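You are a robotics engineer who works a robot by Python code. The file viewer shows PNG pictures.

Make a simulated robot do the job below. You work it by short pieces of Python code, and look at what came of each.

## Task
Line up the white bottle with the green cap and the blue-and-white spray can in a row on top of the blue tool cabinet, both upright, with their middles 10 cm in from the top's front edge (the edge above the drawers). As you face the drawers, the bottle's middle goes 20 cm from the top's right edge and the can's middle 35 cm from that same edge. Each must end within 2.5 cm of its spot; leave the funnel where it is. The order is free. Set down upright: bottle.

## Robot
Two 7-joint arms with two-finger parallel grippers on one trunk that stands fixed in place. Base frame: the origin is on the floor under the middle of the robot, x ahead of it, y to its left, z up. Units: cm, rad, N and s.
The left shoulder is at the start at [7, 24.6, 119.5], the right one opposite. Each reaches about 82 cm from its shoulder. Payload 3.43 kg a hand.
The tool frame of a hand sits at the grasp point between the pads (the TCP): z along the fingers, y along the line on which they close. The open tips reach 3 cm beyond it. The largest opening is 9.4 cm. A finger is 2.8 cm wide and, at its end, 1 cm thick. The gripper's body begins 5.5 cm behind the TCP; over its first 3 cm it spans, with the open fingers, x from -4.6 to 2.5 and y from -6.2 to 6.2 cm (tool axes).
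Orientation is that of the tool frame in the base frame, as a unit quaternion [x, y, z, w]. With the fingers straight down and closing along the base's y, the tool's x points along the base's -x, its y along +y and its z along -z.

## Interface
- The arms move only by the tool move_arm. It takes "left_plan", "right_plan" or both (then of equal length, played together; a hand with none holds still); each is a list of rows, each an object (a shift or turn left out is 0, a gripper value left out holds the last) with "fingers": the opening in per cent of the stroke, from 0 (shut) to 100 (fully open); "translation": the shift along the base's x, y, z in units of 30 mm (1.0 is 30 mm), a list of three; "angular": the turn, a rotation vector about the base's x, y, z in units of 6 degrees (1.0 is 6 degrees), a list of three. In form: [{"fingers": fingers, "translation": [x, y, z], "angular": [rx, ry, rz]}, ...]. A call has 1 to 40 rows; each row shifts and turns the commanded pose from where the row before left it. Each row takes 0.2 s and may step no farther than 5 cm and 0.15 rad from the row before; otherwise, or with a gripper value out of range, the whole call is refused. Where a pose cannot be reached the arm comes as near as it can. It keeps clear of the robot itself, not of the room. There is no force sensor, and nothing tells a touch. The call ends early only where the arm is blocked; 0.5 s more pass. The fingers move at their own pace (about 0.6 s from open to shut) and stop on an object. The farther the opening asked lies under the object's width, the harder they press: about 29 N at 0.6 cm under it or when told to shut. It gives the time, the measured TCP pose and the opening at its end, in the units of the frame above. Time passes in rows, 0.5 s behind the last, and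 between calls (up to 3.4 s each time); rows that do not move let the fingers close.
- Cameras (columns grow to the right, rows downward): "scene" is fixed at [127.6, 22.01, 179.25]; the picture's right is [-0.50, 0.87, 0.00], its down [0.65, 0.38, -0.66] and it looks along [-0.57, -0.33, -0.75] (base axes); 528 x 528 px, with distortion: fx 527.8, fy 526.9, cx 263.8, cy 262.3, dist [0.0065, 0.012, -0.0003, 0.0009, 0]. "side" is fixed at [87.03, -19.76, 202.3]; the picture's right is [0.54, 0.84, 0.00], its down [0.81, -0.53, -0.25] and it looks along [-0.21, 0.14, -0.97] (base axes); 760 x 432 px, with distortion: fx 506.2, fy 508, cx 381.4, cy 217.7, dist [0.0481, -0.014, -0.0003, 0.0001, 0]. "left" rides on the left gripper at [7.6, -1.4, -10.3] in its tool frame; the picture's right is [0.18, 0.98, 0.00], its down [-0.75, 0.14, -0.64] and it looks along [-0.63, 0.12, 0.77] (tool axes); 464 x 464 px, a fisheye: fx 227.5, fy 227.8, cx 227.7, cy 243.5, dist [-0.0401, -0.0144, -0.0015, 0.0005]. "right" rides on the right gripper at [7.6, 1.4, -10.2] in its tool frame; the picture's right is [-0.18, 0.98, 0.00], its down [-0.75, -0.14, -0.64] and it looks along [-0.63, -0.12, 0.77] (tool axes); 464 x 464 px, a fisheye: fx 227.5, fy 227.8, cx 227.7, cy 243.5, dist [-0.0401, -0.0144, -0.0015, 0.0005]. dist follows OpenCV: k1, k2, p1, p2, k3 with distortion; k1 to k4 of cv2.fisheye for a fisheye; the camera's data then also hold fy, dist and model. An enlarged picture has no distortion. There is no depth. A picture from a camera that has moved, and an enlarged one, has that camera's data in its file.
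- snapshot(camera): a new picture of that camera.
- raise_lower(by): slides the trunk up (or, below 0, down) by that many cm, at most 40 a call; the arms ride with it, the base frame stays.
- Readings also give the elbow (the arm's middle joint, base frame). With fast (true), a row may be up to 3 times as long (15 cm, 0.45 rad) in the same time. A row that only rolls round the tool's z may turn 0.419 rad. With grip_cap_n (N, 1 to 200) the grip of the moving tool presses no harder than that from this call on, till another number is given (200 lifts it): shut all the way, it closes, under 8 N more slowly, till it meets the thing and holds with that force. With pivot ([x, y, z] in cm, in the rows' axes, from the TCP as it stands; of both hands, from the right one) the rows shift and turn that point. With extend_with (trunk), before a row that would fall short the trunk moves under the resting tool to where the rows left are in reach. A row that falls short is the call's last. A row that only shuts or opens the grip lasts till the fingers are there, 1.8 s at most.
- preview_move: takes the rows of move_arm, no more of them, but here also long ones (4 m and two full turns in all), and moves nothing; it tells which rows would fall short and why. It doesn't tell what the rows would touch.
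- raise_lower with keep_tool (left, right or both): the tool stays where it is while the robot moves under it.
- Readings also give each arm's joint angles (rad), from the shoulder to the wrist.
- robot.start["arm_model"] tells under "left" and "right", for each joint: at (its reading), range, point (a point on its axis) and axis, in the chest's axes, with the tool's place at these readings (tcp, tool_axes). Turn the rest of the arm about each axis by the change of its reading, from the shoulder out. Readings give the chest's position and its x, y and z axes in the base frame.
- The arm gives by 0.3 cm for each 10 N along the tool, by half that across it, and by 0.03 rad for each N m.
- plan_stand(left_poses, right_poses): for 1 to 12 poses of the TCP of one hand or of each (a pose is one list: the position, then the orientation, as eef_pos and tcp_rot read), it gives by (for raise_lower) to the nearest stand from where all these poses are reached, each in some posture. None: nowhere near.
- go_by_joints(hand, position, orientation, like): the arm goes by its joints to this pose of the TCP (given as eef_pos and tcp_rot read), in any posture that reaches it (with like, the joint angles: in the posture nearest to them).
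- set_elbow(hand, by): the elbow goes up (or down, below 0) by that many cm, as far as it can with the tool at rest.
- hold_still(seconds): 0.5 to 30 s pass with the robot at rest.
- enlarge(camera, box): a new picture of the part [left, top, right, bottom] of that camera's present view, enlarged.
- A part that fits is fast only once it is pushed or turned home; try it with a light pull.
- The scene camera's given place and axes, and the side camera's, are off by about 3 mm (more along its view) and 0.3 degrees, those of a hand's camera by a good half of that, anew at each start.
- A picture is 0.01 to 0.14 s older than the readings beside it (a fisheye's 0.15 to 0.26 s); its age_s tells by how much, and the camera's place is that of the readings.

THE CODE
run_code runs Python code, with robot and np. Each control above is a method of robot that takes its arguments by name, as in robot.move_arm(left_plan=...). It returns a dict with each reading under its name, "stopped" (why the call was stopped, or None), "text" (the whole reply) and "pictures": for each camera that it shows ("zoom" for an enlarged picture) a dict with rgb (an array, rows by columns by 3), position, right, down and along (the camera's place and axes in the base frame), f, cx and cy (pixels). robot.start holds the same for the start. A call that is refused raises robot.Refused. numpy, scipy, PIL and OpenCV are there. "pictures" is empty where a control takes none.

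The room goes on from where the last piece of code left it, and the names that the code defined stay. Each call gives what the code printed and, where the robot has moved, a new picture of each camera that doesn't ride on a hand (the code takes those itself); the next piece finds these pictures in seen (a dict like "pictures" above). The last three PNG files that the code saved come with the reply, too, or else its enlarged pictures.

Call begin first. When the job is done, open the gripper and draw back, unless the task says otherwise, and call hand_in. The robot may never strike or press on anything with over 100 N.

Request:
begin()

```text
The code runs in /workdir/runs/start0.
clock: 0.0
left_eef_pos: [41.93, 6.19, 120.86]
left_tcp_rot: [0.0, 1.0, -0.002, 0.001]
left_finger_gap: 9.39
left_joint angles: [2.8, 0.248, 0.771, 1.765, 0.037, -1.566, 1.286]
left_elbow: [18.42, 29.53, 146.03]
right_eef_pos: [49.02, -35.23, 125.19]
right_tcp_rot: [0.0, 1.0, 0.0, 0.0]
right_finger_gap: 9.39
right_joint angles: [2.915, 0.522, 0.209, 1.496, 2.012, 1.833, 2.707]
right_elbow: [15.71, -38.23, 143.52]
trunk travel left (down, up): [-77.5, 6.5]
chest position: [-0.07, 0.02, 119.52]
chest axes: [[1.0, 0.0, -0.0001], [0.0, 1.0, 0.0001], [0.0001, -0.0001, 1.0]]
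at 0 s; pictures: scene, side
```

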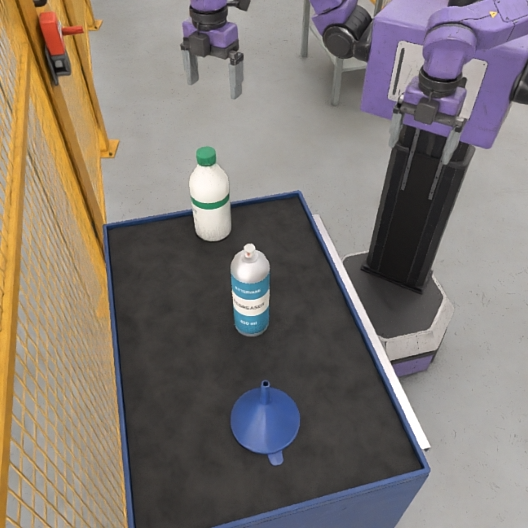

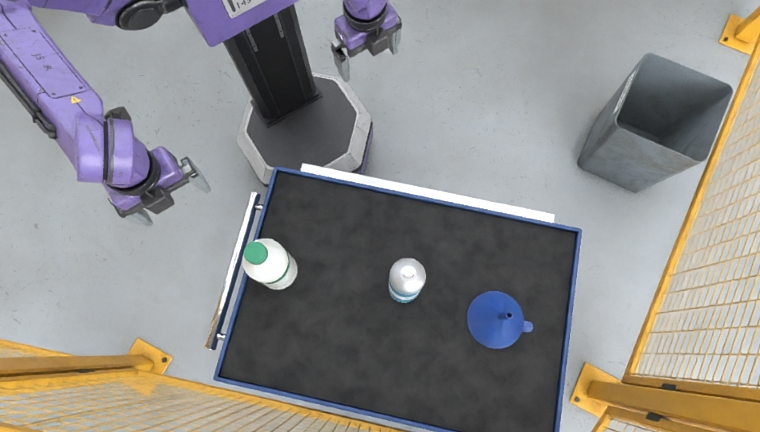

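```python
import numpy as np, cv2
from PIL import Image
st=robot.start
print(st.keys())
for k,v in st.items():
    if k not in('pictures','text'): print(k,v)
for c,p in st['pictures'].items():
    print(c,{k:v for k,v in p.items() if k!='rgb'})
for c in ['left','right']:
    r=robot.snapshot(camera=c)
    p=r['pictures'][c]
    print({k:v for k,v in p.items() if k!='rgb'})
    Image.fromarray(p['rgb']).resize((928,928),Image.LANCZOS).save(f'{c}.png')
```

```text
dict_keys(['stopped', 'text', 'clock', 'left_eef_pos', 'left_tcp_rot', 'left_finger_gap', 'left_joint angles', 'left_elbow', 'right_eef_pos', 'right_tcp_rot', 'right_finger_gap', 'right_joint angles', 'right_elbow', 'trunk travel left (down, up)', 'chest position', 'chest axes', 'pictures', 'arm_model'])
stopped None
clock 0.0
left_eef_pos [41.93, 6.19, 120.86]
left_tcp_rot [0.0, 1.0, -0.002, 0.001]
left_finger_gap 9.39
left_joint angles [2.8, 0.248, 0.771, 1.765, 0.037, -1.566, 1.286]
left_elbow [18.42, 29.53, 146.03]
right_eef_pos [49.02, -35.23, 125.19]
right_tcp_rot [0.0, 1.0, 0.0, 0.0]
right_finger_gap 9.39
right_joint angles [2.915, 0.522, 0.209, 1.496, 2.012, 1.833, 2.707]
right_elbow [15.71, -38.23, 143.52]
trunk travel left (down, up) [-77.5, 6.5]
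chest position [-0.07, 0.02, 119.52]
chest axes [[1.0, 0.0, -0.0001], [0.0, 1.0, 0.0001], [0.0001, -0.0001, 1.0]]
arm_model {'left': {'at': [2.80021, 0.24749, 0.77126, 1.76383, 0.0363, -1.56504, 1.28666], 'range': [[-1.15192, 2.96706], [-0.40143, 2.56563], [-2.56563, 2.56563], [0.03491, 2.51327], [-2.86234, 2.86234], [-2.86234, 2.86234], [-3.00197, 3.00197]], 'point': [[6.99, 17.72, 0.01], [6.99, 24.64, 0.01], [9.8, 26.77, 7.94], [18.55, 29.73, 26.22], [26.95, 22.46, 26.13], [41.89, 6.31, 20.38], [41.9, 6.3, 14.88]], 'axis': [[0.0, -1.0, 0.0001], [-0.9423, 0.0, 0.3346], [-0.3244, -0.2451, -0.9136], [0.598, 0.6952, -0.3989], [-0.657, 0.7102, 0.2528], [-0.8317, -0.2429, 0.4993], [-0.0014, 0.0011, 1.0]], 'slides': [False, False, False, False, False, False, False], 'tcp': [41.92, 6.29, 1.38], 'tool_axes': [[-1.0, -0.0008, -0.0014], [-0.0008, 1.0, -0.0011], [0.0014, -0.0011, -1.0]]}, 'right': {'at': [2.914, 0.52238, 0.20961, 1.49575, 2.01306, 1.83294, 2.70701], 'range': [[-1.15192, 2.96706], [-0.40143, 2.56563], [-2.56563, 2.56563], [0.03491, 2.51327], [-2.86234, 2.86234], [-2.86234, 2.86234], [-3.00197, 3.00197]], 'point': [[6.99, -17.7, 0.01], [6.99, -24.62, 0.01], [8.68, -28.95, 7.34], [15.54, -38.53, 24.1], [26.48, -38.52, 26.03], [48.96, -35.28, 24.76], [48.96, -35.28, 19.26]], 'axis': [[0.0, -1.0, 0.0001], [0.9742, 0.0, -0.2256], [0.1955, -0.4989, 0.8444], [-0.0926, 0.8477, 0.5223], [0.9882, 0.1424, -0.0559], [0.3647, 0.7853, -0.5003], [0.0, -0.0002, -1.0]], 'slides': [False, False, False, False, False, False, False], 'tcp': [48.96, -35.28, 5.76], 'tool_axes': [[-1.0, 0.0001, 0.0], [0.0001, 1.0, -0.0002], [0.0, -0.0002, -1.0]]}}
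scene {'position': array([127.6 ,  22.01, 179.25]), 'right': array([-0.4992,  0.8665,  0.    ]), 'down': array([ 0.6511,  0.3751, -0.6598]), 'along': array([-0.5717, -0.3294, -0.7515]), 'f': 527.8, 'cx': 263.8, 'cy': 262.3, 'fy': 526.9, 'dist': array([ 0.0065,  0.012 , -0.0003,  0.0009,  0.    ]), 'model': 'radial', 'age_s': 0.029}
right {'position': array([ 41.19, -33.8 , 135.54]), 'right': array([ 1.859e-01,  9.826e-01, -1.000e-04]), 'down': array([ 0.7526, -0.1424,  0.6429]), 'along': array([ 0.6317, -0.1196, -0.766 ]), 'f': 227.5, 'cx': 227.7, 'cy': 243.5, 'fy': 227.8, 'dist': array([-0.0401, -0.0144, -0.0015,  0.0005]), 'model': 'fisheye', 'age_s': 0.181}
left {'position': array([ 34.42,   4.75, 131.11]), 'right': array([-0.1847,  0.9828, -0.0021]), 'down': array([0.7537, 0.143 , 0.6415]), 'along': array([ 0.6308,  0.1169, -0.7671]), 'f': 227.5, 'cx': 227.7, 'cy': 243.5, 'fy': 227.8, 'dist': array([-0.0401, -0.0144, -0.0015,  0.0005]), 'model': 'fisheye', 'age_s': 0.208}
side {'position': array([ 87.03, -19.76, 202.3 ]), 'right': array([0.5424, 0.8401, 0.    ]), 'down': array([ 0.8132, -0.525 , -0.2512]), 'along': array([-0.2111,  0.1363, -0.9679]), 'f': 506.2, 'cx': 381.4, 'cy': 217.7, 'fy': 508.0, 'dist': array([ 0.0481, -0.014 , -0.0003,  0.0001,  0.    ]), 'model': 'radial', 'age_s': 0.046}
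{'position': array([ 34.42,   4.75, 131.11]), 'right': array([-0.1847,  0.9828, -0.0021]), 'down': array([0.7537, 0.143 , 0.6415]), 'along': array([ 0.6308,  0.1169, -0.7671]), 'f': 227.5, 'cx': 227.7, 'cy': 243.5, 'fy': 227.8, 'dist': array([-0.0401, -0.0144, -0.0015,  0.0005]), 'model': 'fisheye', 'age_s': 0.208}
{'position': array([ 41.19, -33.8 , 135.54]), 'right': array([ 1.859e-01,  9.826e-01, -1.000e-04]), 'down': array([ 0.7526, -0.1424,  0.6429]), 'along': array([ 0.6317, -0.1196, -0.766 ]), 'f': 227.5, 'cx': 227.7, 'cy': 243.5, 'fy': 227.8, 'dist': array([-0.0401, -0.0144, -0.0015,  0.0005]), 'model': 'fisheye', 'age_s': 0.181}
at 0 s; pictures: left.png, right.png
```

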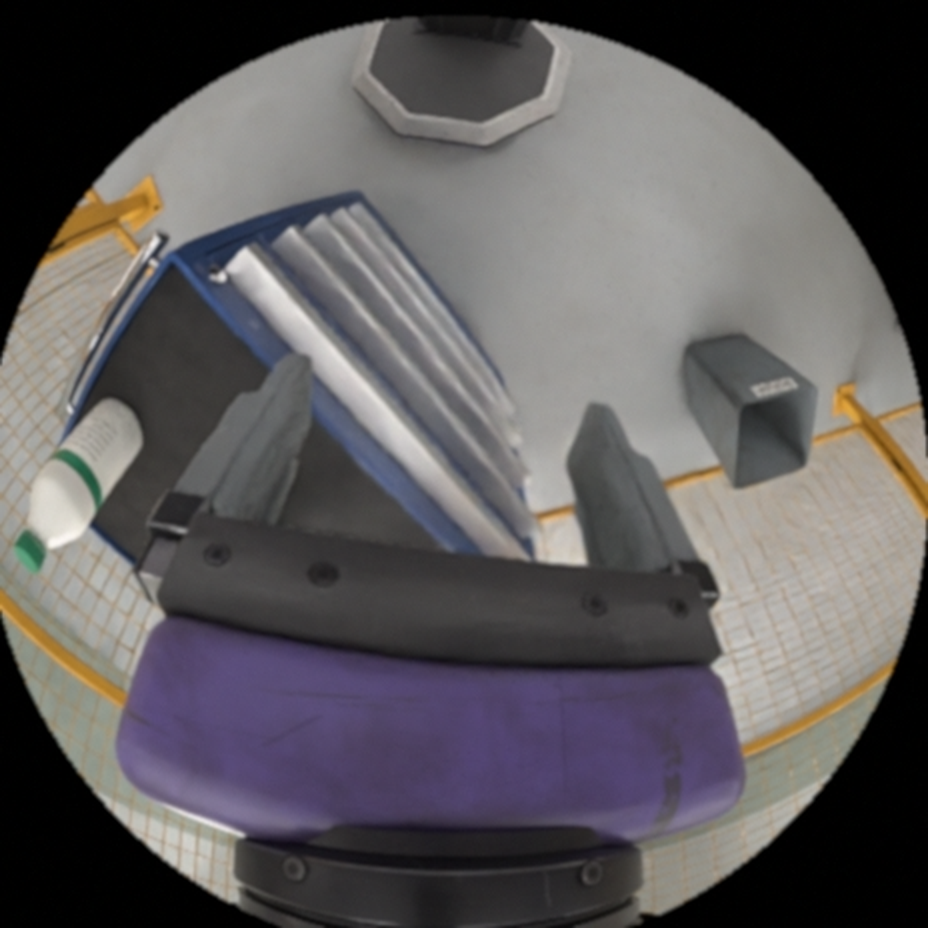

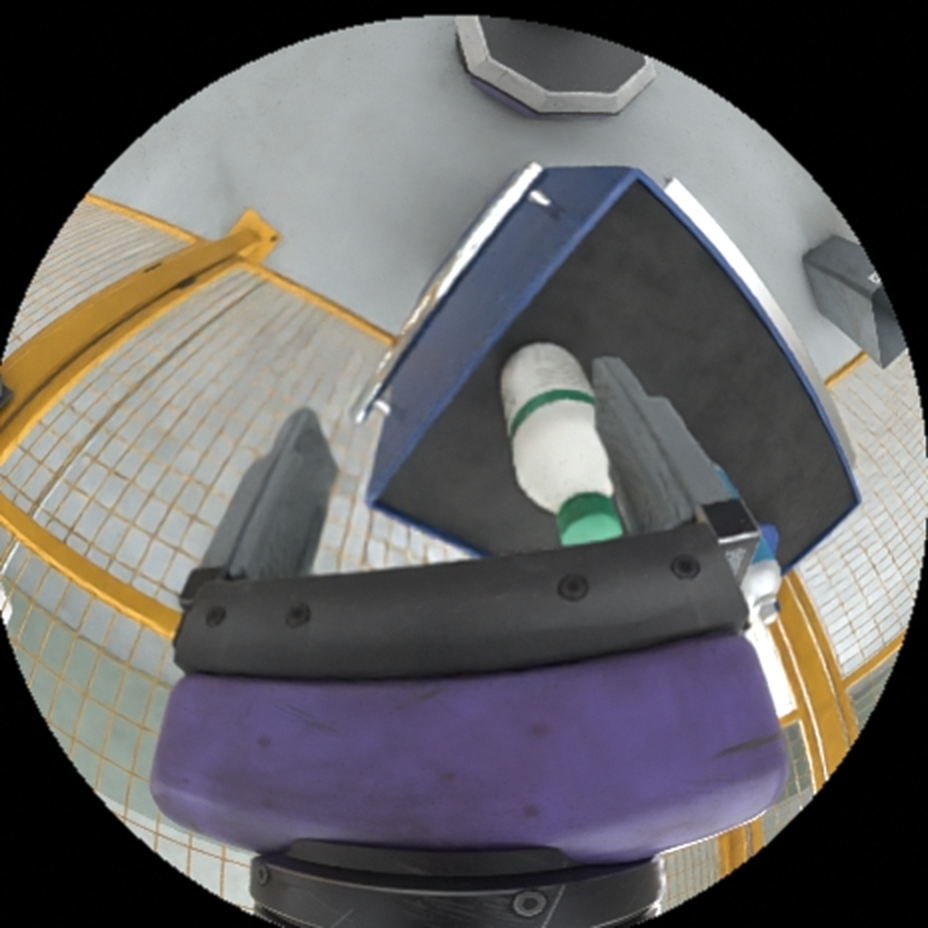

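```python
def ray(p,u,v):
    K=np.array([[p['f'],0,p['cx']],[0,p.get('fy',p['f']),p['cy']],[0,0,1.]])
    pt=np.array([[[u,v]]],float)
    m=p.get('model'); d=p.get('dist')
    if d is None: n=np.array([(u-p['cx'])/p['f'],(v-p['cy'])/p.get('fy',p['f'])])
    elif m=='fisheye': n=cv2.fisheye.undistortPoints(pt,K,np.array(d,float))[0,0]
    else: n=cv2.undistortPoints(pt,K,np.array(d,float))[0,0]
    r=n[0]*np.array(p['right'])+n[1]*np.array(p['down'])+np.array(p['along'])
    return np.array(p['position'],float),r/np.linalg.norm(r)
def proj(p,X):
    X=np.atleast_2d(np.array(X,float))-p['position']
    c=np.stack([X@p['right'],X@p['down'],X@p['along']],1)
    K=np.array([[p['f'],0,p['cx']],[0,p.get('fy',p['f']),p['cy']],[0,0,1.]])
    m=p.get('model'); d=p.get('dist')
    if d is None: d=np.zeros(5)
    if m=='fisheye': o=cv2.fisheye.projectPoints(c[:,None,:],np.zeros(3),np.zeros(3),K,np.array(d,float))[0]
    else: o=cv2.projectPoints(c[:,None,:],np.zeros(3),np.zeros(3),K,np.array(d,float))[0]
    return o[:,0,:]
def tri(rs):
    A=np.zeros((3,3));b=np.zeros(3)
    for o,d in rs:
        M=np.eye(3)-np.outer(d,d);A+=M;b+=M@o
    X=np.linalg.solve(A,b)
    return X,[round(float(np.linalg.norm(np.cross(X-o,d))),2) for o,d in rs]
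def onz(p,u,v,z):
    o,d=ray(p,u,v);return o+d*(z-o[2])/d[2]
Z={}
def zoom(name,cam,box):
    r=robot.enlarge(camera=cam,box=box);p=r['pictures']['zoom'];Z[name]=p
    Image.fromarray(p['rgb']).save(name+'.png')
    print(name,p['rgb'].shape,{k:v for k,v in p.items() if k!='rgb'})
    return p
zoom('s1','scene',[80,130,340,390]);zoom('s2','scene',[200,290,440,528]);zoom('d1','side',[190,150,450,410])
S=st['pictures']
for n,a,b in [('FR',(301,192),(274,168)),('BR',(104,225),(214,379)),('FL',(429,470),(581,230))]:
    print(n,tri([ray(S['scene'],*a),ray(S['side'],*b)]))
```

```text
s1 (528, 528, 3) {'position': array([127.6 ,  22.01, 179.25]), 'right': array([-0.4992,  0.8665,  0.    ]), 'down': array([ 0.6511,  0.3751, -0.6598]), 'along': array([-0.5717, -0.3294, -0.7515]), 'f': 1070.3, 'cx': 373.1, 'cy': 268.5, 'age_s': 0.029}
s2 (528, 528, 3) {'position': array([127.6 ,  22.01, 179.25]), 'right': array([-0.4992,  0.8665,  0.    ]), 'down': array([ 0.6511,  0.3751, -0.6598]), 'along': array([-0.5717, -0.3294, -0.7515]), 'f': 1162.6, 'cx': 140.5, 'cy': -59.3, 'age_s': 0.029}
d1 (434, 760, 3) {'position': array([ 87.03, -19.76, 202.3 ]), 'right': array([0.5424, 0.8401, 0.    ]), 'down': array([ 0.8132, -0.525 , -0.2512]), 'along': array([-0.2111,  0.1363, -0.9679]), 'f': 853.2, 'cx': 482.4, 'cy': 113.4, 'age_s': 0.046}
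FR (array([ 40.9918857 , -18.27255001,  95.9783173 ]), [0.52, 0.52])
BR (array([ 73.50596373, -50.09874779,  97.27679415]), [0.26, 0.26])
FL (array([89.27009285, 29.18117833, 97.01582978]), [0.02, 0.02])
at 0 s; pictures: s1.png, s2.png, d1.png
```

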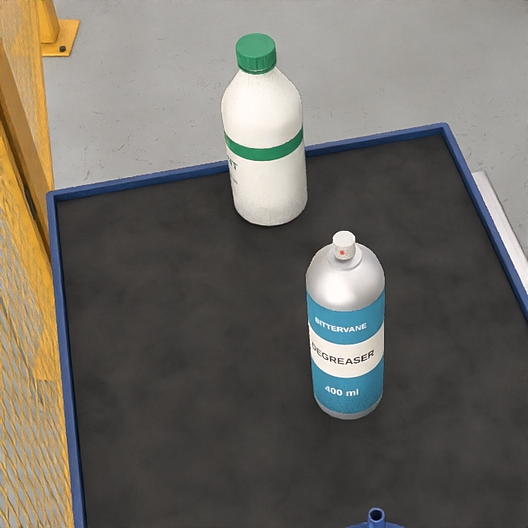

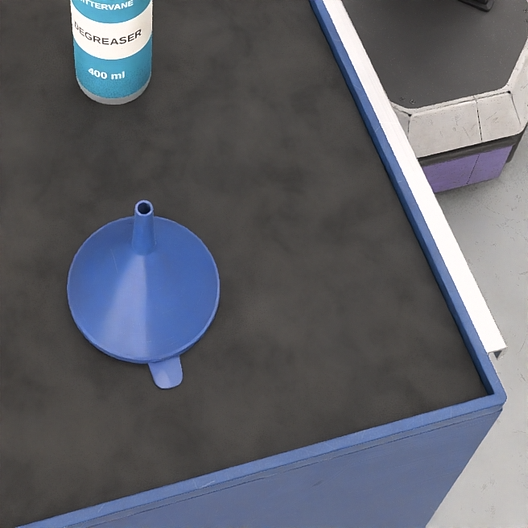

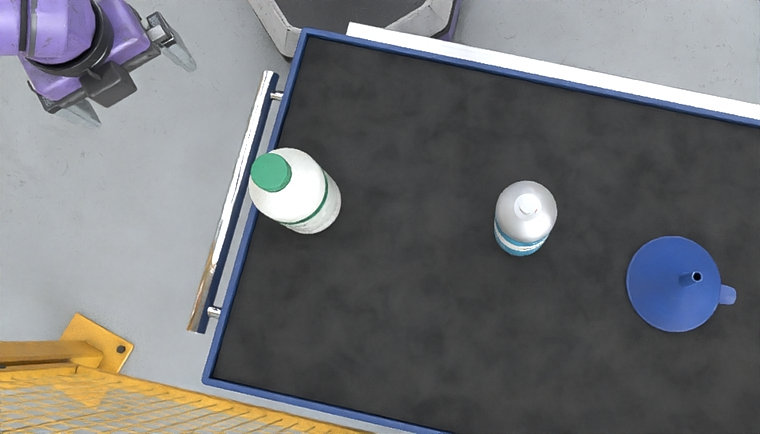

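```python
def montage(names,out,scale=1):
    ims=[Z[n]['rgb'] for n in names]
    h=max(i.shape[0] for i in ims)
    ims=[np.pad(i,((0,h-i.shape[0]),(0,0),(0,0))) for i in ims]
    im=Image.fromarray(np.hstack(ims))
    im.save(out)
import io,contextlib
def zq(name,cam,box):
    r=robot.enlarge(camera=cam,box=box);p=r['pictures']['zoom'];Z[name]=p;print(name,p['rgb'].shape,p['f']);return p
zq('sFR','scene',[257,148,345,236]);zq('dFR','side',[211,132,337,204])
zq('sBR','scene',[60,181,148,269]);zq('dBR','side',[151,343,277,415])
zq('sFL','scene',[385,426,473,514]);zq('dFL','side',[518,194,644,266])
montage(['sFR','dFR'],'a.png');montage(['sBR','dBR'],'b.png');montage(['sFL','dFL'],'c.png')
```

```text
sFR (528, 528, 3) 3160.5
dFR (434, 760, 3) 3065.1
sBR (528, 528, 3) 3160.5
dBR (434, 760, 3) 3075.2
sFL (528, 528, 3) 3169.3
dFL (434, 760, 3) 3075.2
at 0 s; pictures: a.png, b.png, c.png
```

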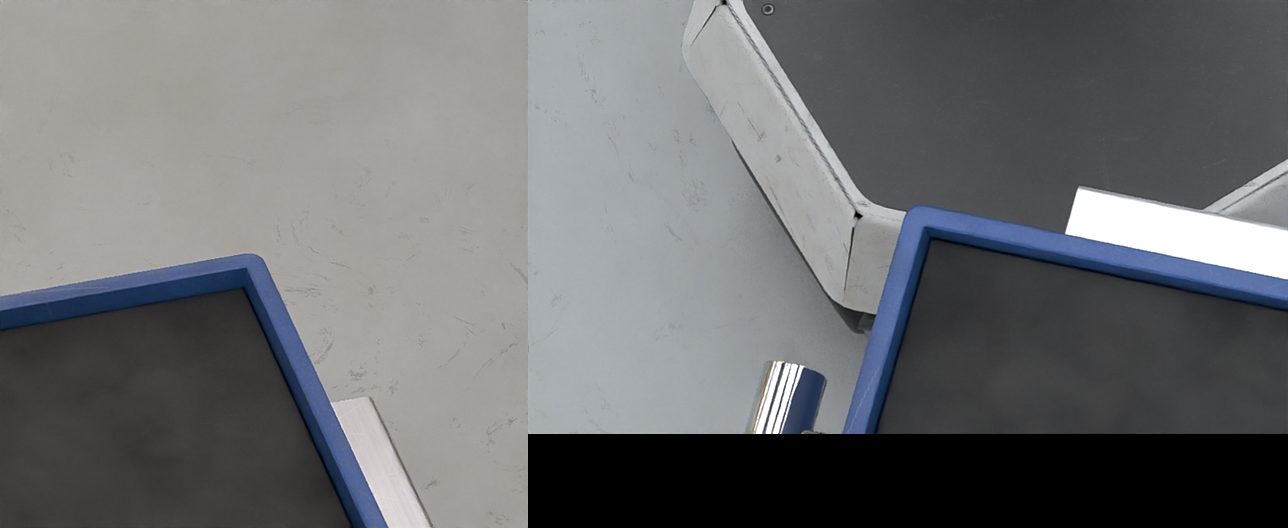

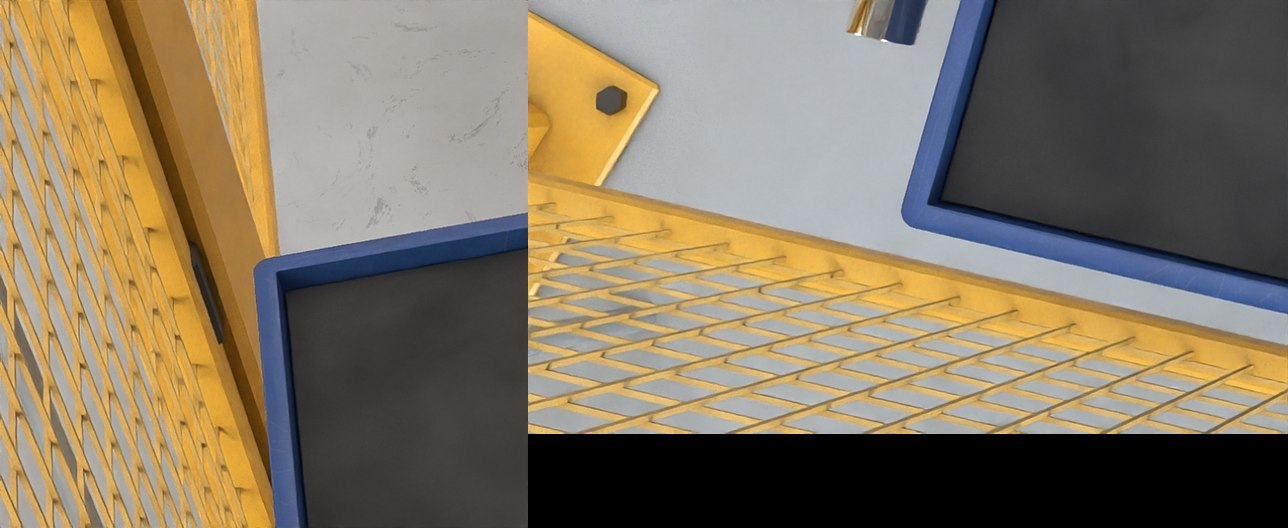

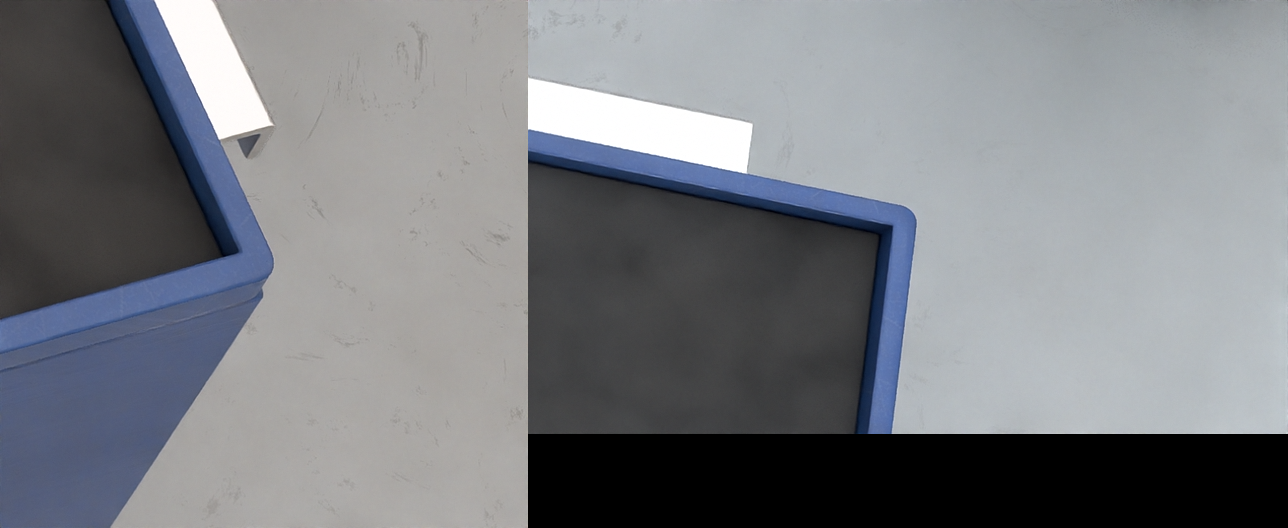

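```python
def T(a,pa,b,pb): 
    X,e=tri([ray(Z[a],*pa),ray(Z[b],*pb)]);return X.round(2),e
print('FR inner top',T('sFR',(247,268),'dFR',(923-528,226)))
print('FR mat',T('sFR',(244,288),'dFR',(930-528,239)))
print('FR outer',T('sFR',(261,252),'dFR',(909-528,204)))
print('BR inner top',T('sBR',(277,272),'dBR',(927-528,204)))
print('BR mat',T('sBR',(287,291),'dBR',(941-528,201)))
print('BR outer',T('sBR',(253,260),'dBR',(898-528,224)))
print('FL inner top',T('sFL',(241,252),'dFL',(893-528,226)))
print('FL mat',T('dFL',(880-528,235),'dFL',(880-528,235)) if 0 else '')
print('FL outer',T('sFL',(278,272),'dFL',(918-528,208)))
zq('sB','scene',[155,140,265,250]);zq('dB','side',[207,228,333,300])
zq('sC','scene',[196,235,306,345]);zq('dC','side',[344,244,470,316])
montage(['sB','dB'],'a.png');montage(['sC','dC'],'b.png')
```

```text
FR inner top (array([ 42.17, -18.16,  96.8 ]), [0.24, 0.24])
FR mat (array([ 42.34, -18.17,  95.89]), [0.25, 0.25])
FR outer (array([ 41.13, -18.13,  96.85]), [0.28, 0.28])
BR inner top (array([ 73.53, -49.39,  97.23]), [0.21, 0.21])
BR mat (array([ 73.56, -49.18,  96.37]), [0.24, 0.24])
BR outer (array([ 73.59, -50.44,  97.39]), [0.21, 0.21])
FL inner top (array([89.2 , 28.57, 96.82]), [0.04, 0.04])
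FL mat 
FL outer (array([89.2 , 29.61, 96.91]), [0.03, 0.03])
sB (528, 528, 3) 2529.8
dB (434, 760, 3) 3068.4
sC (528, 528, 3) 2528.0
dC (434, 760, 3) 3058.3
at 0 s; pictures: a.png, b.png
```

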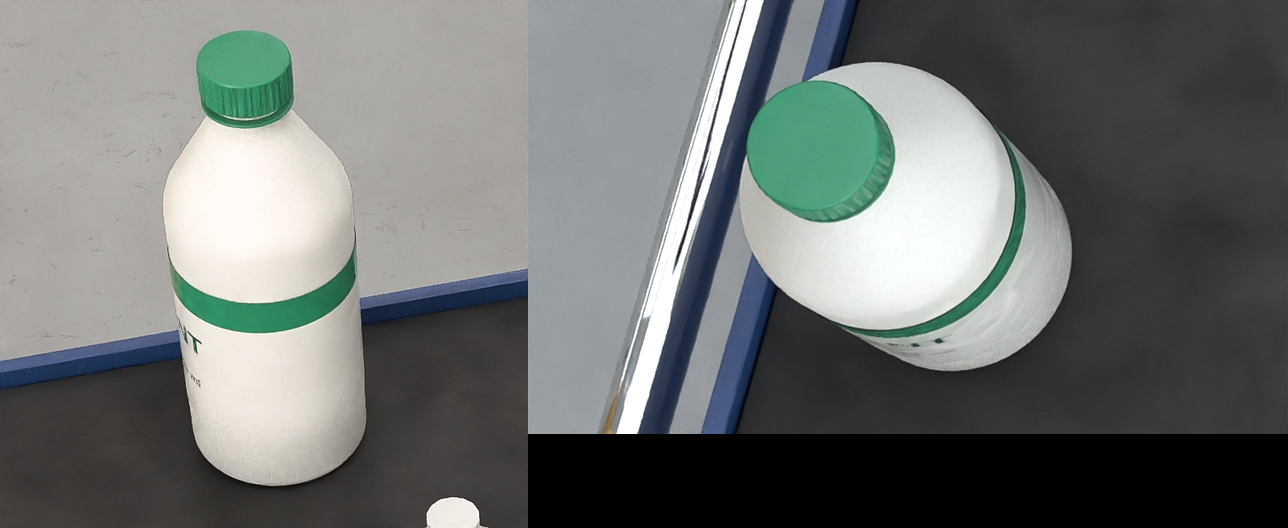

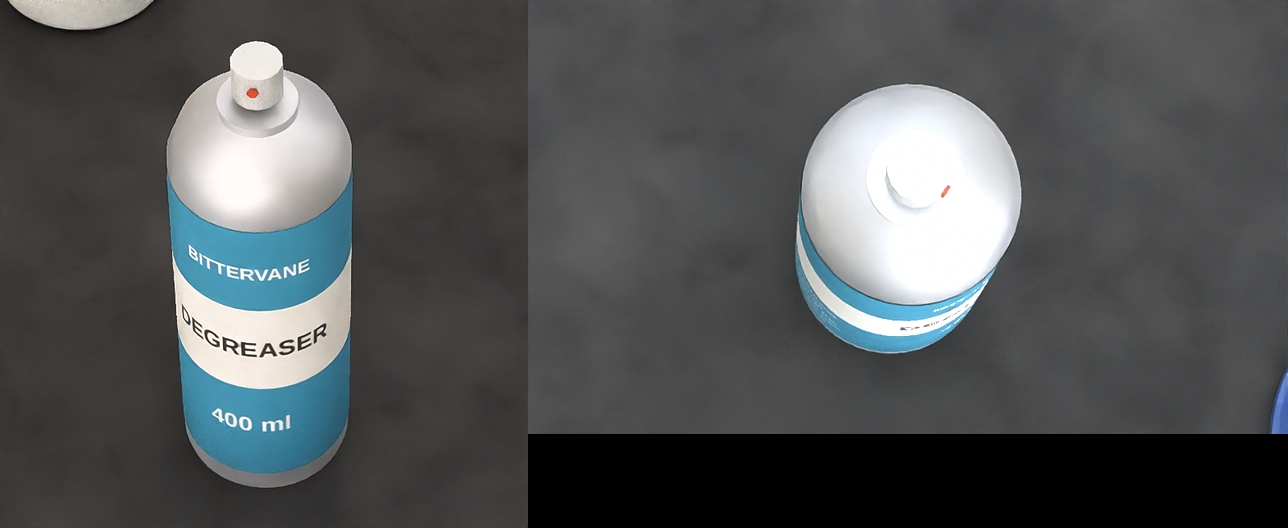

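```python
print('cap',T('sB',(243.5,59),'dB',(814-528,145)))
print('noz',T('sC',(256.5,60),'dC',(918-528,168)))
# tangent planes -> axis and radius
def fitcyl(obs):
    A=[];b=[]
    for n,(u,v),side in obs:
        o,d=ray(Z[n],u,v); d2=d[:2]/np.linalg.norm(d[:2]); nn=np.array([-d2[1],d2[0]]) # left normal
        A.append([nn[0],nn[1],side]);b.append(nn@o[:2])
    x,res,_,_=np.linalg.lstsq(np.array(A),np.array(b),rcond=None);return x.round(2),(np.array(A)@x-b).round(2)
print(fitcyl([('sB',(164,215),1),('sB',(188,410),1),('sB',(354,205),-1),('sB',(366,400),-1),('dB',(805-528,304),1),('dB',(880-528,351),1),('dB',(985-528,112),-1),('dB',(1050-528,187),-1)]))
print(fitcyl([('sC',(167,165),1),('sC',(184,410),1),('sC',(352,165),-1),('sC',(349,410),-1),('dC',(801-528,195),1),('dC',(796-528,250),1),('dC',(1010-528,240),-1),('dC',(985-528,295),-1)]))
FR=np.array([41.15,-18.14]);FL=np.array([89.2,29.61]);BR=np.array([73.59,-50.44])
eu=(FL-FR)/np.linalg.norm(FL-FR);ev=(BR-FR)/np.linalg.norm(BR-FR)
print(eu,ev,eu@ev,np.linalg.norm(FL-FR),np.linalg.norm(BR-FR))
tB=FR+20*eu+10*ev;tC=FR+35*eu+10*ev
print(tB,tC)
```

```text
cap (array([ 61.67, -29.04, 117.09]), [0.19, 0.19])
noz (array([ 78.77,  -8.91, 117.04]), [0.11, 0.11])
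(array([ 60.71, -29.59,   4.13]), array([ 0.13, -0.  , -0.02, -0.04,  0.02, -0.14,  0.12, -0.06]))
(array([78.82, -8.77,  3.28]), array([ 0.06,  0.03, -0.03, -0.03, -0.05, -0.02, -0.11,  0.18]))
[0.70931763 0.704889  ] [ 0.70863424 -0.70557602] 0.00529398181084308 67.74116178513621 45.77820005198981
[ 62.4226949 -11.0979801] [73.06245928 -0.52464505]
at 0 s; pictures: none, as the robot has not moved
```

```python
def circ(c,r,z):
    t=np.linspace(0,2*np.pi,73);return np.stack([c[0]+r*np.cos(t),c[1]+r*np.sin(t),np.full_like(t,z)],1)
def overlay(p,curves,scale=1):
    im=cv2.resize(p['rgb'],None,fx=scale,fy=scale,interpolation=cv2.INTER_CUBIC).copy()
    for cv in curves:
        q=(proj(p,cv)+0.5)*scale-0.5
        cv2.polylines(im,[np.round(q*16).astype(np.int32)],False,(255,0,0),1,cv2.LINE_AA,4)
    return im
def hs(ims,out):
    h=max(i.shape[0] for i in ims)
    Image.fromarray(np.hstack([np.pad(i,((0,h-i.shape[0]),(0,0),(0,0))) for i in ims])).save(out)
c=(61.6,-29.05)
cv=[circ(c,1.95,117.1),circ(c,4.05,96.1),circ(c,4.05,106),circ(c,4.05,110.5)]
hs([overlay(Z[n],cv) for n in ['sB','dB']],'a.png')
c=(78.8,-8.85)
cv=[circ(c,0.9,117.04),circ(c,3.28,96.1),circ(c,3.28,112.3)]
hs([overlay(Z[n],cv) for n in ['sC','dC']],'b.png')
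```

```text
at 0 s; pictures: a.png, b.png
```

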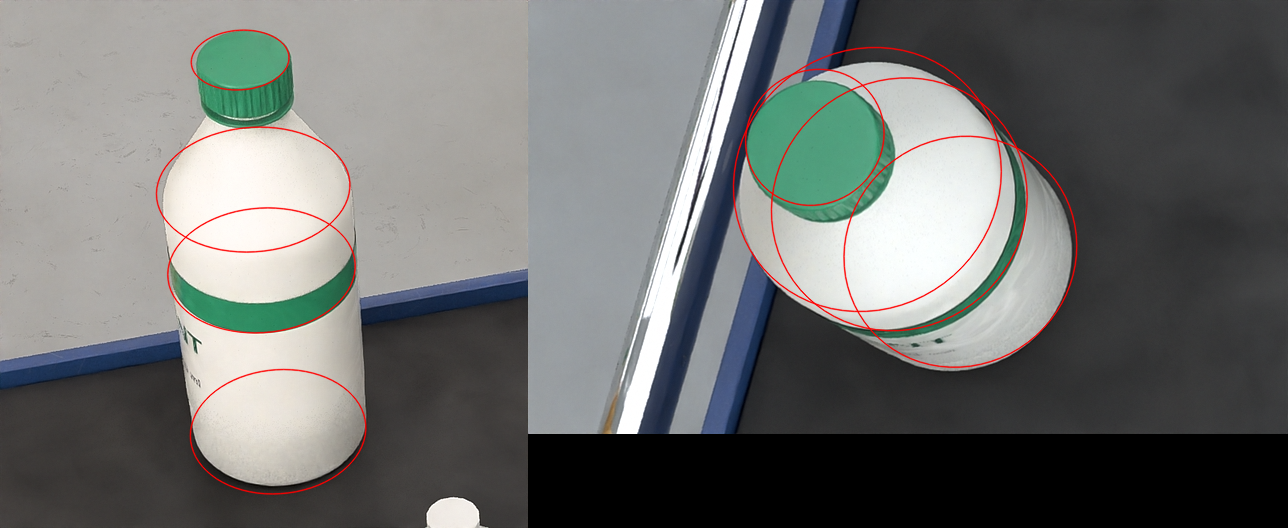

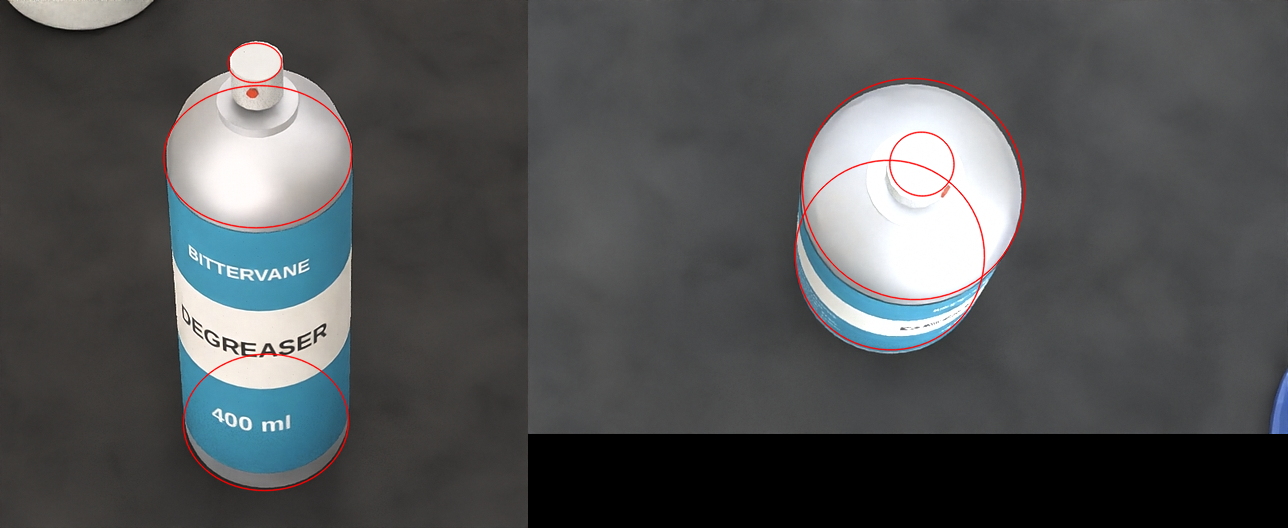

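```python
from scipy.spatial.transform import Rotation as Rot
from scipy.optimize import least_squares
AM=st['arm_model']
def fk(hand,q,chest=(-0.07,0.02,119.52)):
    m=AM[hand];R=np.eye(3);t=np.zeros(3);pts=[]
    for i in range(7):
        p=np.array(m['point'][i]);a=np.array(m['axis'][i]);a=a/np.linalg.norm(a)
        pts.append(R@p+t)
        Ri=Rot.from_rotvec(a*(q[i]-m['at'][i])).as_matrix()
        t=t+R@(p-Ri@p);R=R@Ri
    return R@np.array(m['tcp'])+t+chest,R@np.array(m['tool_axes']).T,np.array(pts)+chest
def Rside(head,pitch=0,camup=True):
    h=np.radians(head);p=np.radians(pitch)
    z=np.array([np.cos(h)*np.cos(p),np.sin(h)*np.cos(p),-np.sin(p)])
    x=np.array([np.cos(h)*np.sin(p),np.sin(h)*np.sin(p),np.cos(p)])
    if not camup:x=-x
    return np.stack([x,np.cross(z,x),z],1)
def quat(R):return Rot.from_matrix(R).as_quat().tolist()
def ik(hand,P,R,q0,chest=(-0.07,0.02,119.52),w=0.02):
    rg=np.array(AM[hand]['range'])
    def f(q):
        p,Rr,_=fk(hand,q,chest)
        return np.r_[p-P,30*Rot.from_matrix(Rr@R.T).as_rotvec(),w*(q-q0)]
    s=least_squares(f,np.clip(q0,rg[:,0]+.06,rg[:,1]-.06),bounds=(rg[:,0]+.05,rg[:,1]-.05))
    return s.x,np.linalg.norm(s.fun[:6])
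np.set_printoptions(precision=2,suppress=True,linewidth=160)
q0=np.array(st['right_joint angles'])
print(fk('right',q0)[:2])
rng=np.random.default_rng(0);rg=np.array(AM['right']['range'])
for P,h in [((78.8,-8.85,107),10),((61.65,-29.05,107),10),((50,-29,110),10)]:
    print(P)
    for k in range(8):
        q,e=ik('right',np.array(P),Rside(h),q0 if k==0 else rng.uniform(rg[:,0],rg[:,1]))
        if e<.2:
            pts=fk('right',q)[2];print(q,'elbow',pts[3],'wrist',pts[5])
poses=[list(P)+quat(Rside(10)) for P in [(78.8,-8.85,107),(73,-.5,107),(61.65,-29.05,107),(62.4,-11.1,107),(50,-31,107)]]
r=robot.plan_stand(right_poses=poses);print(r['text'])
```

```text
(array([ 48.88, -35.29, 125.31]), array([[-1.,  0.,  0.],
       [ 0.,  1., -0.],
       [-0., -0., -1.]]))
(78.8, -8.85, 107)
[ 1.55  0.34  1.21  1.12 -0.53  0.77  1.94] elbow [ 35.07 -31.77 117.81] wrist [ 60.09 -12.15 107.  ]
[ 0.85  0.13  2.52  1.12 -0.56  0.45  0.85] elbow [ 30.19 -26.67 102.18] wrist [ 60.09 -12.15 107.  ]
(61.65, -29.05, 107)
[ 1.34  1.3   1.45  2.    2.71 -0.72 -0.89] elbow [ 17.26 -51.66 116.78] wrist [ 42.94 -32.35 107.  ]
[ 2.12  1.11  0.55  2.    2.73 -0.93 -0.47] elbow [ 20.5  -49.77 124.91] wrist [ 42.94 -32.35 107.  ]
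[ 1.38  1.29  1.41  2.   -0.81  0.73  1.89] elbow [ 17.35 -51.65 117.02] wrist [ 42.94 -32.35 107.  ]
(50, -29, 110)
[ 2.32  1.77  0.49  2.44  2.81 -0.7  -1.2 ] elbow [  5.45 -53.25 114.62] wrist [ 31.29 -32.3  110.  ]
[ 0.97  1.67  1.79  2.44  2.74 -0.81 -0.91] elbow [  7.41 -53.7  119.99] wrist [ 31.29 -32.3  110.  ]
[ 2.81  0.88 -0.22  2.44  2.81 -1.26 -0.16] elbow [ 15.48 -47.36 135.52] wrist [ 31.29 -32.3  110.  ]
[ 2.56  1.93  0.3   2.44 -0.53  0.62  1.34] elbow [  4.07 -51.97 110.05] wrist [ 31.29 -32.3  110.  ]
[ 1.22  1.66  1.55  2.44  2.75 -0.8  -0.94] elbow [  7.17 -53.7  119.39] wrist [ 31.29 -32.3  110.  ]
by: -10.0
at 0 s; pictures: scene, side
```

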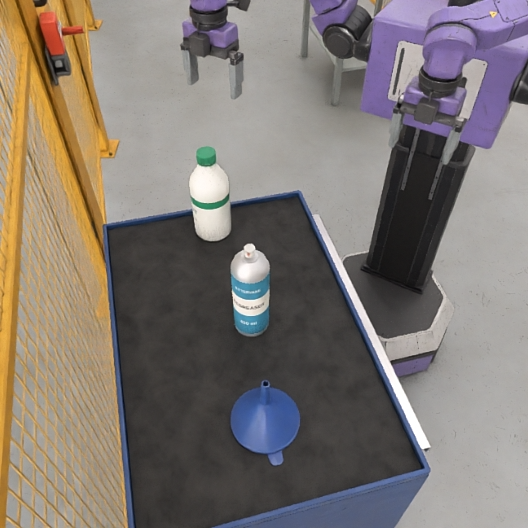

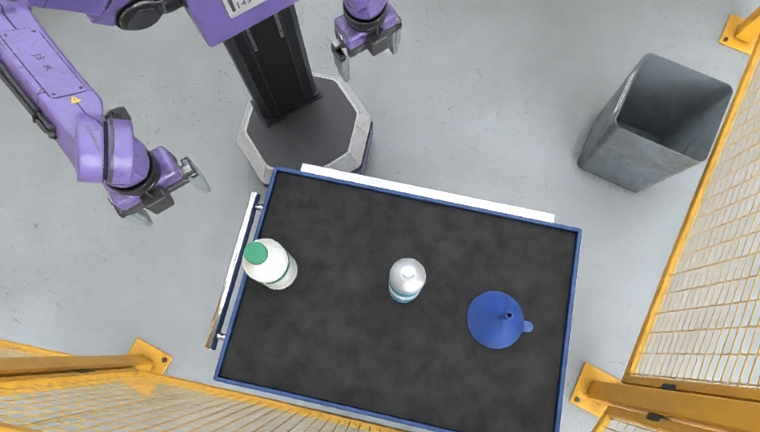

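```python
cur=dict(st)
def upd(r):
    global cur
    for k,v in r.items():
        if k not in('pictures','text'): cur[k]=v
    return r
def pose(h):return np.array(cur[h+'_eef_pos']),Rot.from_quat(cur[h+'_tcp_rot']).as_matrix()
def rows(h,P=None,R=None,step=2.0,astep=0.1,fingers=None,start=None,ease=True):
    p0,R0=start if start is not None else pose(h)
    dp=np.zeros(3) if P is None else np.array(P,float)-p0
    rv=np.zeros(3) if R is None else Rot.from_matrix(R@R0.T).as_rotvec()
    n=max(1,int(np.ceil(max(np.linalg.norm(dp)/step,np.linalg.norm(rv)/astep))))
    w=np.ones(n)
    if ease and n>=2: w=np.r_[0.35,0.7,np.ones(n-1),0.7,0.35]
    w=w/w.sum()
    out=[]
    for a in w:
        d={'translation':(dp*a/3).tolist(),'angular':(np.degrees(rv*a)/6).tolist()}
        if fingers is not None:d['fingers']=fingers
        out.append(d)
    return out
def show(h='right'):
    print('t',cur['clock'],'stopped',cur['stopped'],h,cur[h+'_eef_pos'],'z axis',pose(h)[1][:,2].round(3),'x axis',pose(h)[1][:,0].round(3),'gap',cur[h+'_finger_gap'],'q',cur[h+'_joint angles'],'elbow',cur[h+'_elbow'],'chest',cur['chest position'])
def mv(h,P=None,R=None,**k):
    extra={a:k.pop(a) for a in ['grip_cap_n'] if a in k}
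    r=upd(robot.move_arm(**{h+'_plan':rows(h,P,R,**k)},**extra));show(h);return r
print(robot.preview_move(left_plan=rows('left',(38,32,125),step=3))['text'])
print(robot.preview_move(right_plan=rows('right',(49,-33,138),step=3))['text'])
r=mv('left',(38,32,125),step=3);print(r['text'])
r=mv('right',(49,-33,136),step=3)
q0=np.array(cur['right_joint angles']);ch=cur['chest position']
for qs in ([2.2,.6,.6,1.8,-.6,1.0,1.9],[2.2,.6,.6,1.8,2.7,-1.0,-.5]):
    q,e=ik('right',np.array([58,-15,135]),Rside(5,8),np.array(qs),ch);print(q,e)
    for s in np.linspace(0,1,9):
        p,R,pts=fk('right',q0+(q-q0)*s,ch);print('  ',p,R[:,2],pts[3])
```

```text
every row is in reach
every row is in reach
t 2.9 stopped None left [37.89, 32.14, 125.03] z axis [ 0.   -0.01 -1.  ] x axis [-1. -0. -0.] gap 9.39 q [2.813, 1.19, 0.92, 1.951, -0.038, -2.463, 1.674] elbow [13.14, 50.7, 131.09] chest [-0.08, 0.04, 119.57]
clock: 2.9
left_eef_pos: [37.89, 32.14, 125.03]
left_tcp_rot: [-0.001, 1.0, -0.003, 0.001]
left_finger_gap: 9.39
left_joint angles: [2.813, 1.19, 0.92, 1.951, -0.038, -2.463, 1.674]
left_elbow: [13.14, 50.7, 131.09]
right_eef_pos: [49.02, -35.22, 125.18]
right_tcp_rot: [0.0, 1.0, 0.0, 0.0]
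right_finger_gap: 9.39
right_joint angles: [2.913, 0.524, 0.209, 1.497, 2.012, 1.831, 2.709]
right_elbow: [15.55, -38.53, 143.49]
left joints allow a turn about the tool's z of: [5.061, -1.396]
trunk travel left (down, up): [-77.5, 6.5]
chest position: [-0.08, 0.04, 119.57]
chest axes: [[1.0, 0.0, -0.0001], [0.0, 1.0, -0.0001], [0.0001, 0.0001, 1.0]]
t 4.8 stopped None right [48.97, -33.01, 136.1] z axis [ 0.  0. -1.] x axis [-1.  0.  0.] gap 9.39 q [2.878, 0.34, 0.225, 1.145, 1.953, 2.234, 2.398] elbow [16.91, -33.67, 145.34] chest [-0.07, 0.04, 119.57]
[2.7  0.76 0.88 2.04 0.58 1.01 1.33] 5.158051498903397e-05
   [ 48.99 -32.97 136.11] [-0. -0. -1.] [ 16.87 -33.61 145.39]
   [ 50.61 -34.9  132.97] [ 0.04 -0.2  -0.98] [ 17.25 -34.81 144.79]
   [ 52.63 -35.92 130.87] [ 0.13 -0.36 -0.92] [ 17.58 -35.99 144.14]
   [ 54.99 -35.74 129.77] [ 0.28 -0.47 -0.84] [ 17.84 -37.16 143.44]
   [ 57.41 -34.13 129.57] [ 0.46 -0.51 -0.72] [ 18.05 -38.32 142.7 ]
   [ 59.43 -31.   130.16] [ 0.66 -0.47 -0.59] [ 18.19 -39.46 141.91]
   [ 60.51 -26.51 131.41] [ 0.83 -0.34 -0.44] [ 18.26 -40.58 141.08]
   [ 60.15 -21.   133.12] [ 0.95 -0.15 -0.29] [ 18.27 -41.68 140.21]
   [ 58. -15. 135.] [ 0.99  0.09 -0.14] [ 18.21 -42.75 139.31]
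[ 2.92 -0.35 -0.08  1.8   2.81 -0.49  0.9 ] 8.73965291108224
   [ 48.99 -32.97 136.11] [-0. -0. -1.] [ 16.87 -33.61 145.39]
   [ 52.53 -32.56 134.42] [ 0.15 -0.17 -0.97] [ 16.94 -31.31 146.06]
   [ 56.24 -31.45 133.22] [ 0.32 -0.27 -0.91] [ 16.94 -28.96 146.55]
   [ 59.76 -29.65 132.4 ] [ 0.5  -0.31 -0.81] [ 16.89 -26.59 146.85]
   [ 62.77 -27.29 131.87] [ 0.66 -0.29 -0.69] [ 16.78 -24.2  146.96]
   [ 65.04 -24.58 131.64] [ 0.8  -0.22 -0.56] [ 16.62 -21.82 146.88]
   [ 66.39 -21.73 131.7 ] [ 0.9  -0.12 -0.41] [ 16.41 -19.45 146.61]
   [ 66.75 -18.91 132.01] [ 0.96  0.01 -0.26] [ 16.16 -17.12 146.15]
   [ 66.06 -16.24 132.49] [ 0.98  0.14 -0.12] [ 15.86 -14.84 145.5 ]
at 5 s; pictures: scene, side
```

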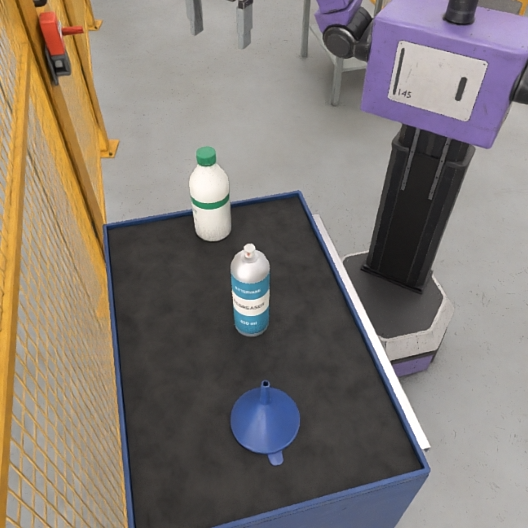

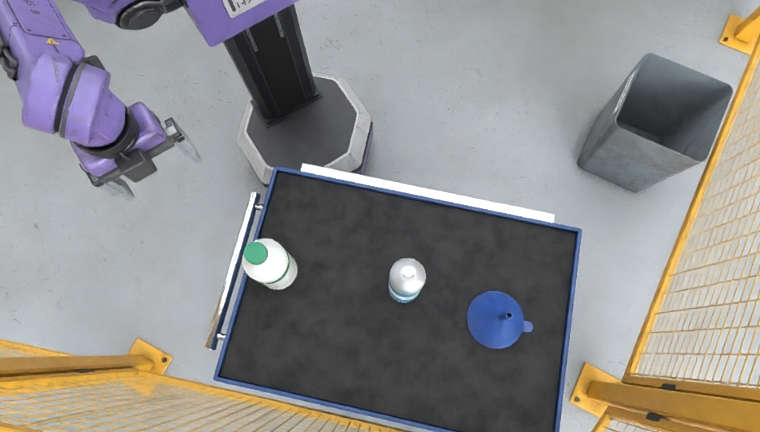

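```python
q,e=ik('right',np.array([58,-13,136]),Rside(0,8),np.array([2.3,.8,.9,2,0.3,1.0,1.3]),ch);print(q,e)
r=upd(robot.go_by_joints(hand='right',position=[58,-13,136],orientation=quat(Rside(0,8)),like=q.tolist()));show();print(r['text'])
p=robot.snapshot(camera='right')['pictures']['right'];Z['h0']=p
Image.fromarray(overlay(p,[circ((78.8,-8.85),3.28,96.1),circ((78.8,-8.85),3.28,112.3),circ((61.65,-29.05),4,96.1),circ((61.65,-29.05),1.9,117.1)],2)).save('a.png')
```

```text
[2.57 0.7  1.07 1.99 0.52 1.25 1.22] 1.0477321728332379e-05
t 7.1 stopped None right [57.99, -12.98, 135.93] z axis [ 0.99  0.   -0.13] x axis [0.13 0.   0.99] gap 9.39 q [2.566, 0.702, 1.075, 1.984, 0.518, 1.251, 1.215] elbow [20.97, -41.28, 138.57] chest [0.12, 0.1, 119.43]
clock: 7.1
left_eef_pos: [37.92, 32.11, 125.04]
left_tcp_rot: [0.0, 1.0, -0.001, 0.0]
left_finger_gap: 9.39
left_joint angles: [2.815, 1.185, 0.918, 1.946, -0.031, -2.466, 1.676]
left_elbow: [12.9, 50.39, 131.0]
right_eef_pos: [57.99, -12.98, 135.93]
right_tcp_rot: [0.753, 0.001, 0.658, 0.0]
right_finger_gap: 9.39
right_joint angles: [2.566, 0.702, 1.075, 1.984, 0.518, 1.251, 1.215]
right_elbow: [20.97, -41.28, 138.57]
trunk travel left (down, up): [-77.5, 6.5]
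chest position: [0.12, 0.1, 119.43]
chest axes: [[1.0, 0.0, -0.0003], [0.0, 1.0, 0.0], [0.0003, 0.0, 1.0]]
at 7 s; pictures: scene, side, a.png
```

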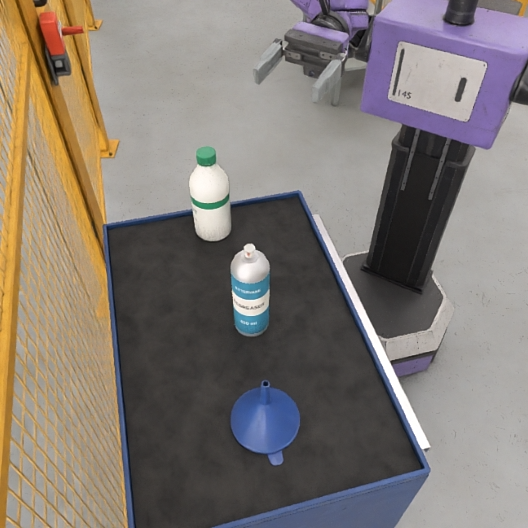

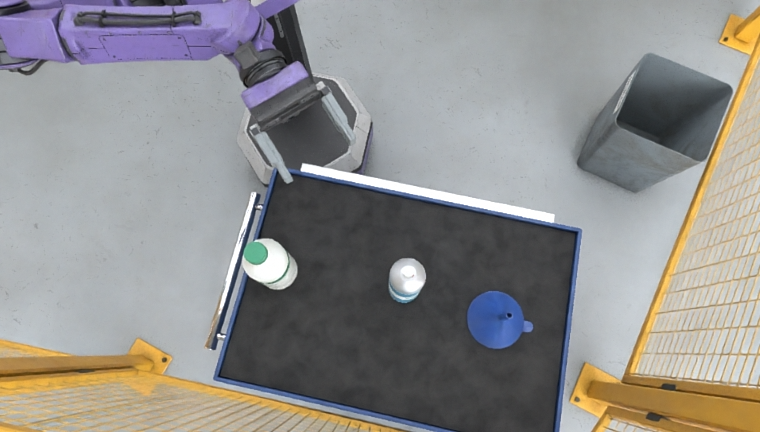

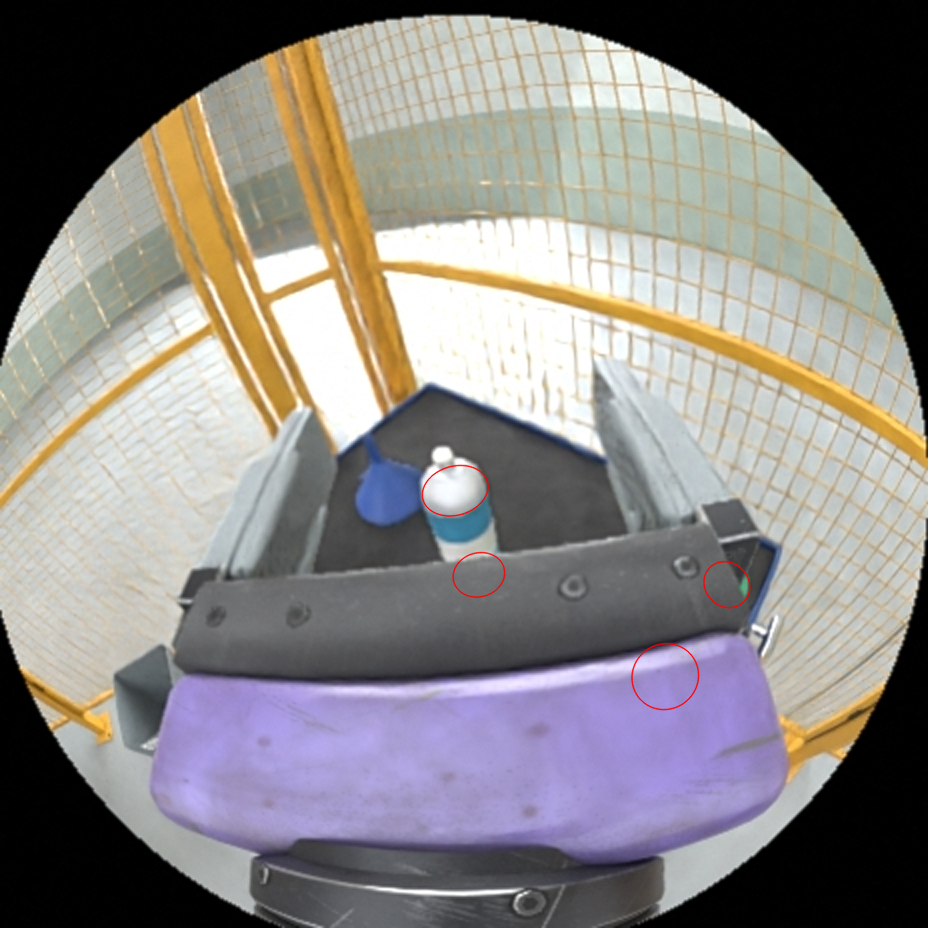

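```python
RG=Rside(0,8)
pl=rows('right',(66,-8.8,116),RG,step=2.5)
print(robot.preview_move(right_plan=pl)['text'])
mv('right',(66,-8.8,116),RG,step=2.5)
print(fk('right',cur['right_joint angles'],cur['chest position'])[2])
def hand(name,curves=(),out='a.png'):
    p=robot.snapshot(camera='right')['pictures']['right'];Z[name]=p
    Image.fromarray(overlay(p,curves,2)).save(out)
cC=(78.8,-8.85)
hand('h1',[circ(cC,3.28,96.1),circ(cC,3.28,112.3),circ(cC,.9,117.05),circ((61.65,-29.05),4,96.1),circ((61.65,-29.05),1.9,117.1)])
```

```text
every row is in reach
t 10.0 stopped None right [66.24, -8.91, 116.02] z axis [ 0.99  0.   -0.14] x axis [0.14 0.   0.99] gap 9.39 q [2.119, 0.454, 0.934, 1.815, 0.002, 1.279, 1.637] elbow [31.18, -34.98, 131.88] chest [0.12, 0.11, 119.43]
[[  7.11 -17.59 119.44]
 [  7.11 -24.51 119.44]
 [ 13.76 -28.32 123.51]
 [ 31.12 -35.06 132.05]
 [ 38.13 -27.17 128.59]
 [ 47.39  -8.81 118.87]
 [ 52.84  -8.79 118.08]]
at 10 s; pictures: scene, side, a.png
```

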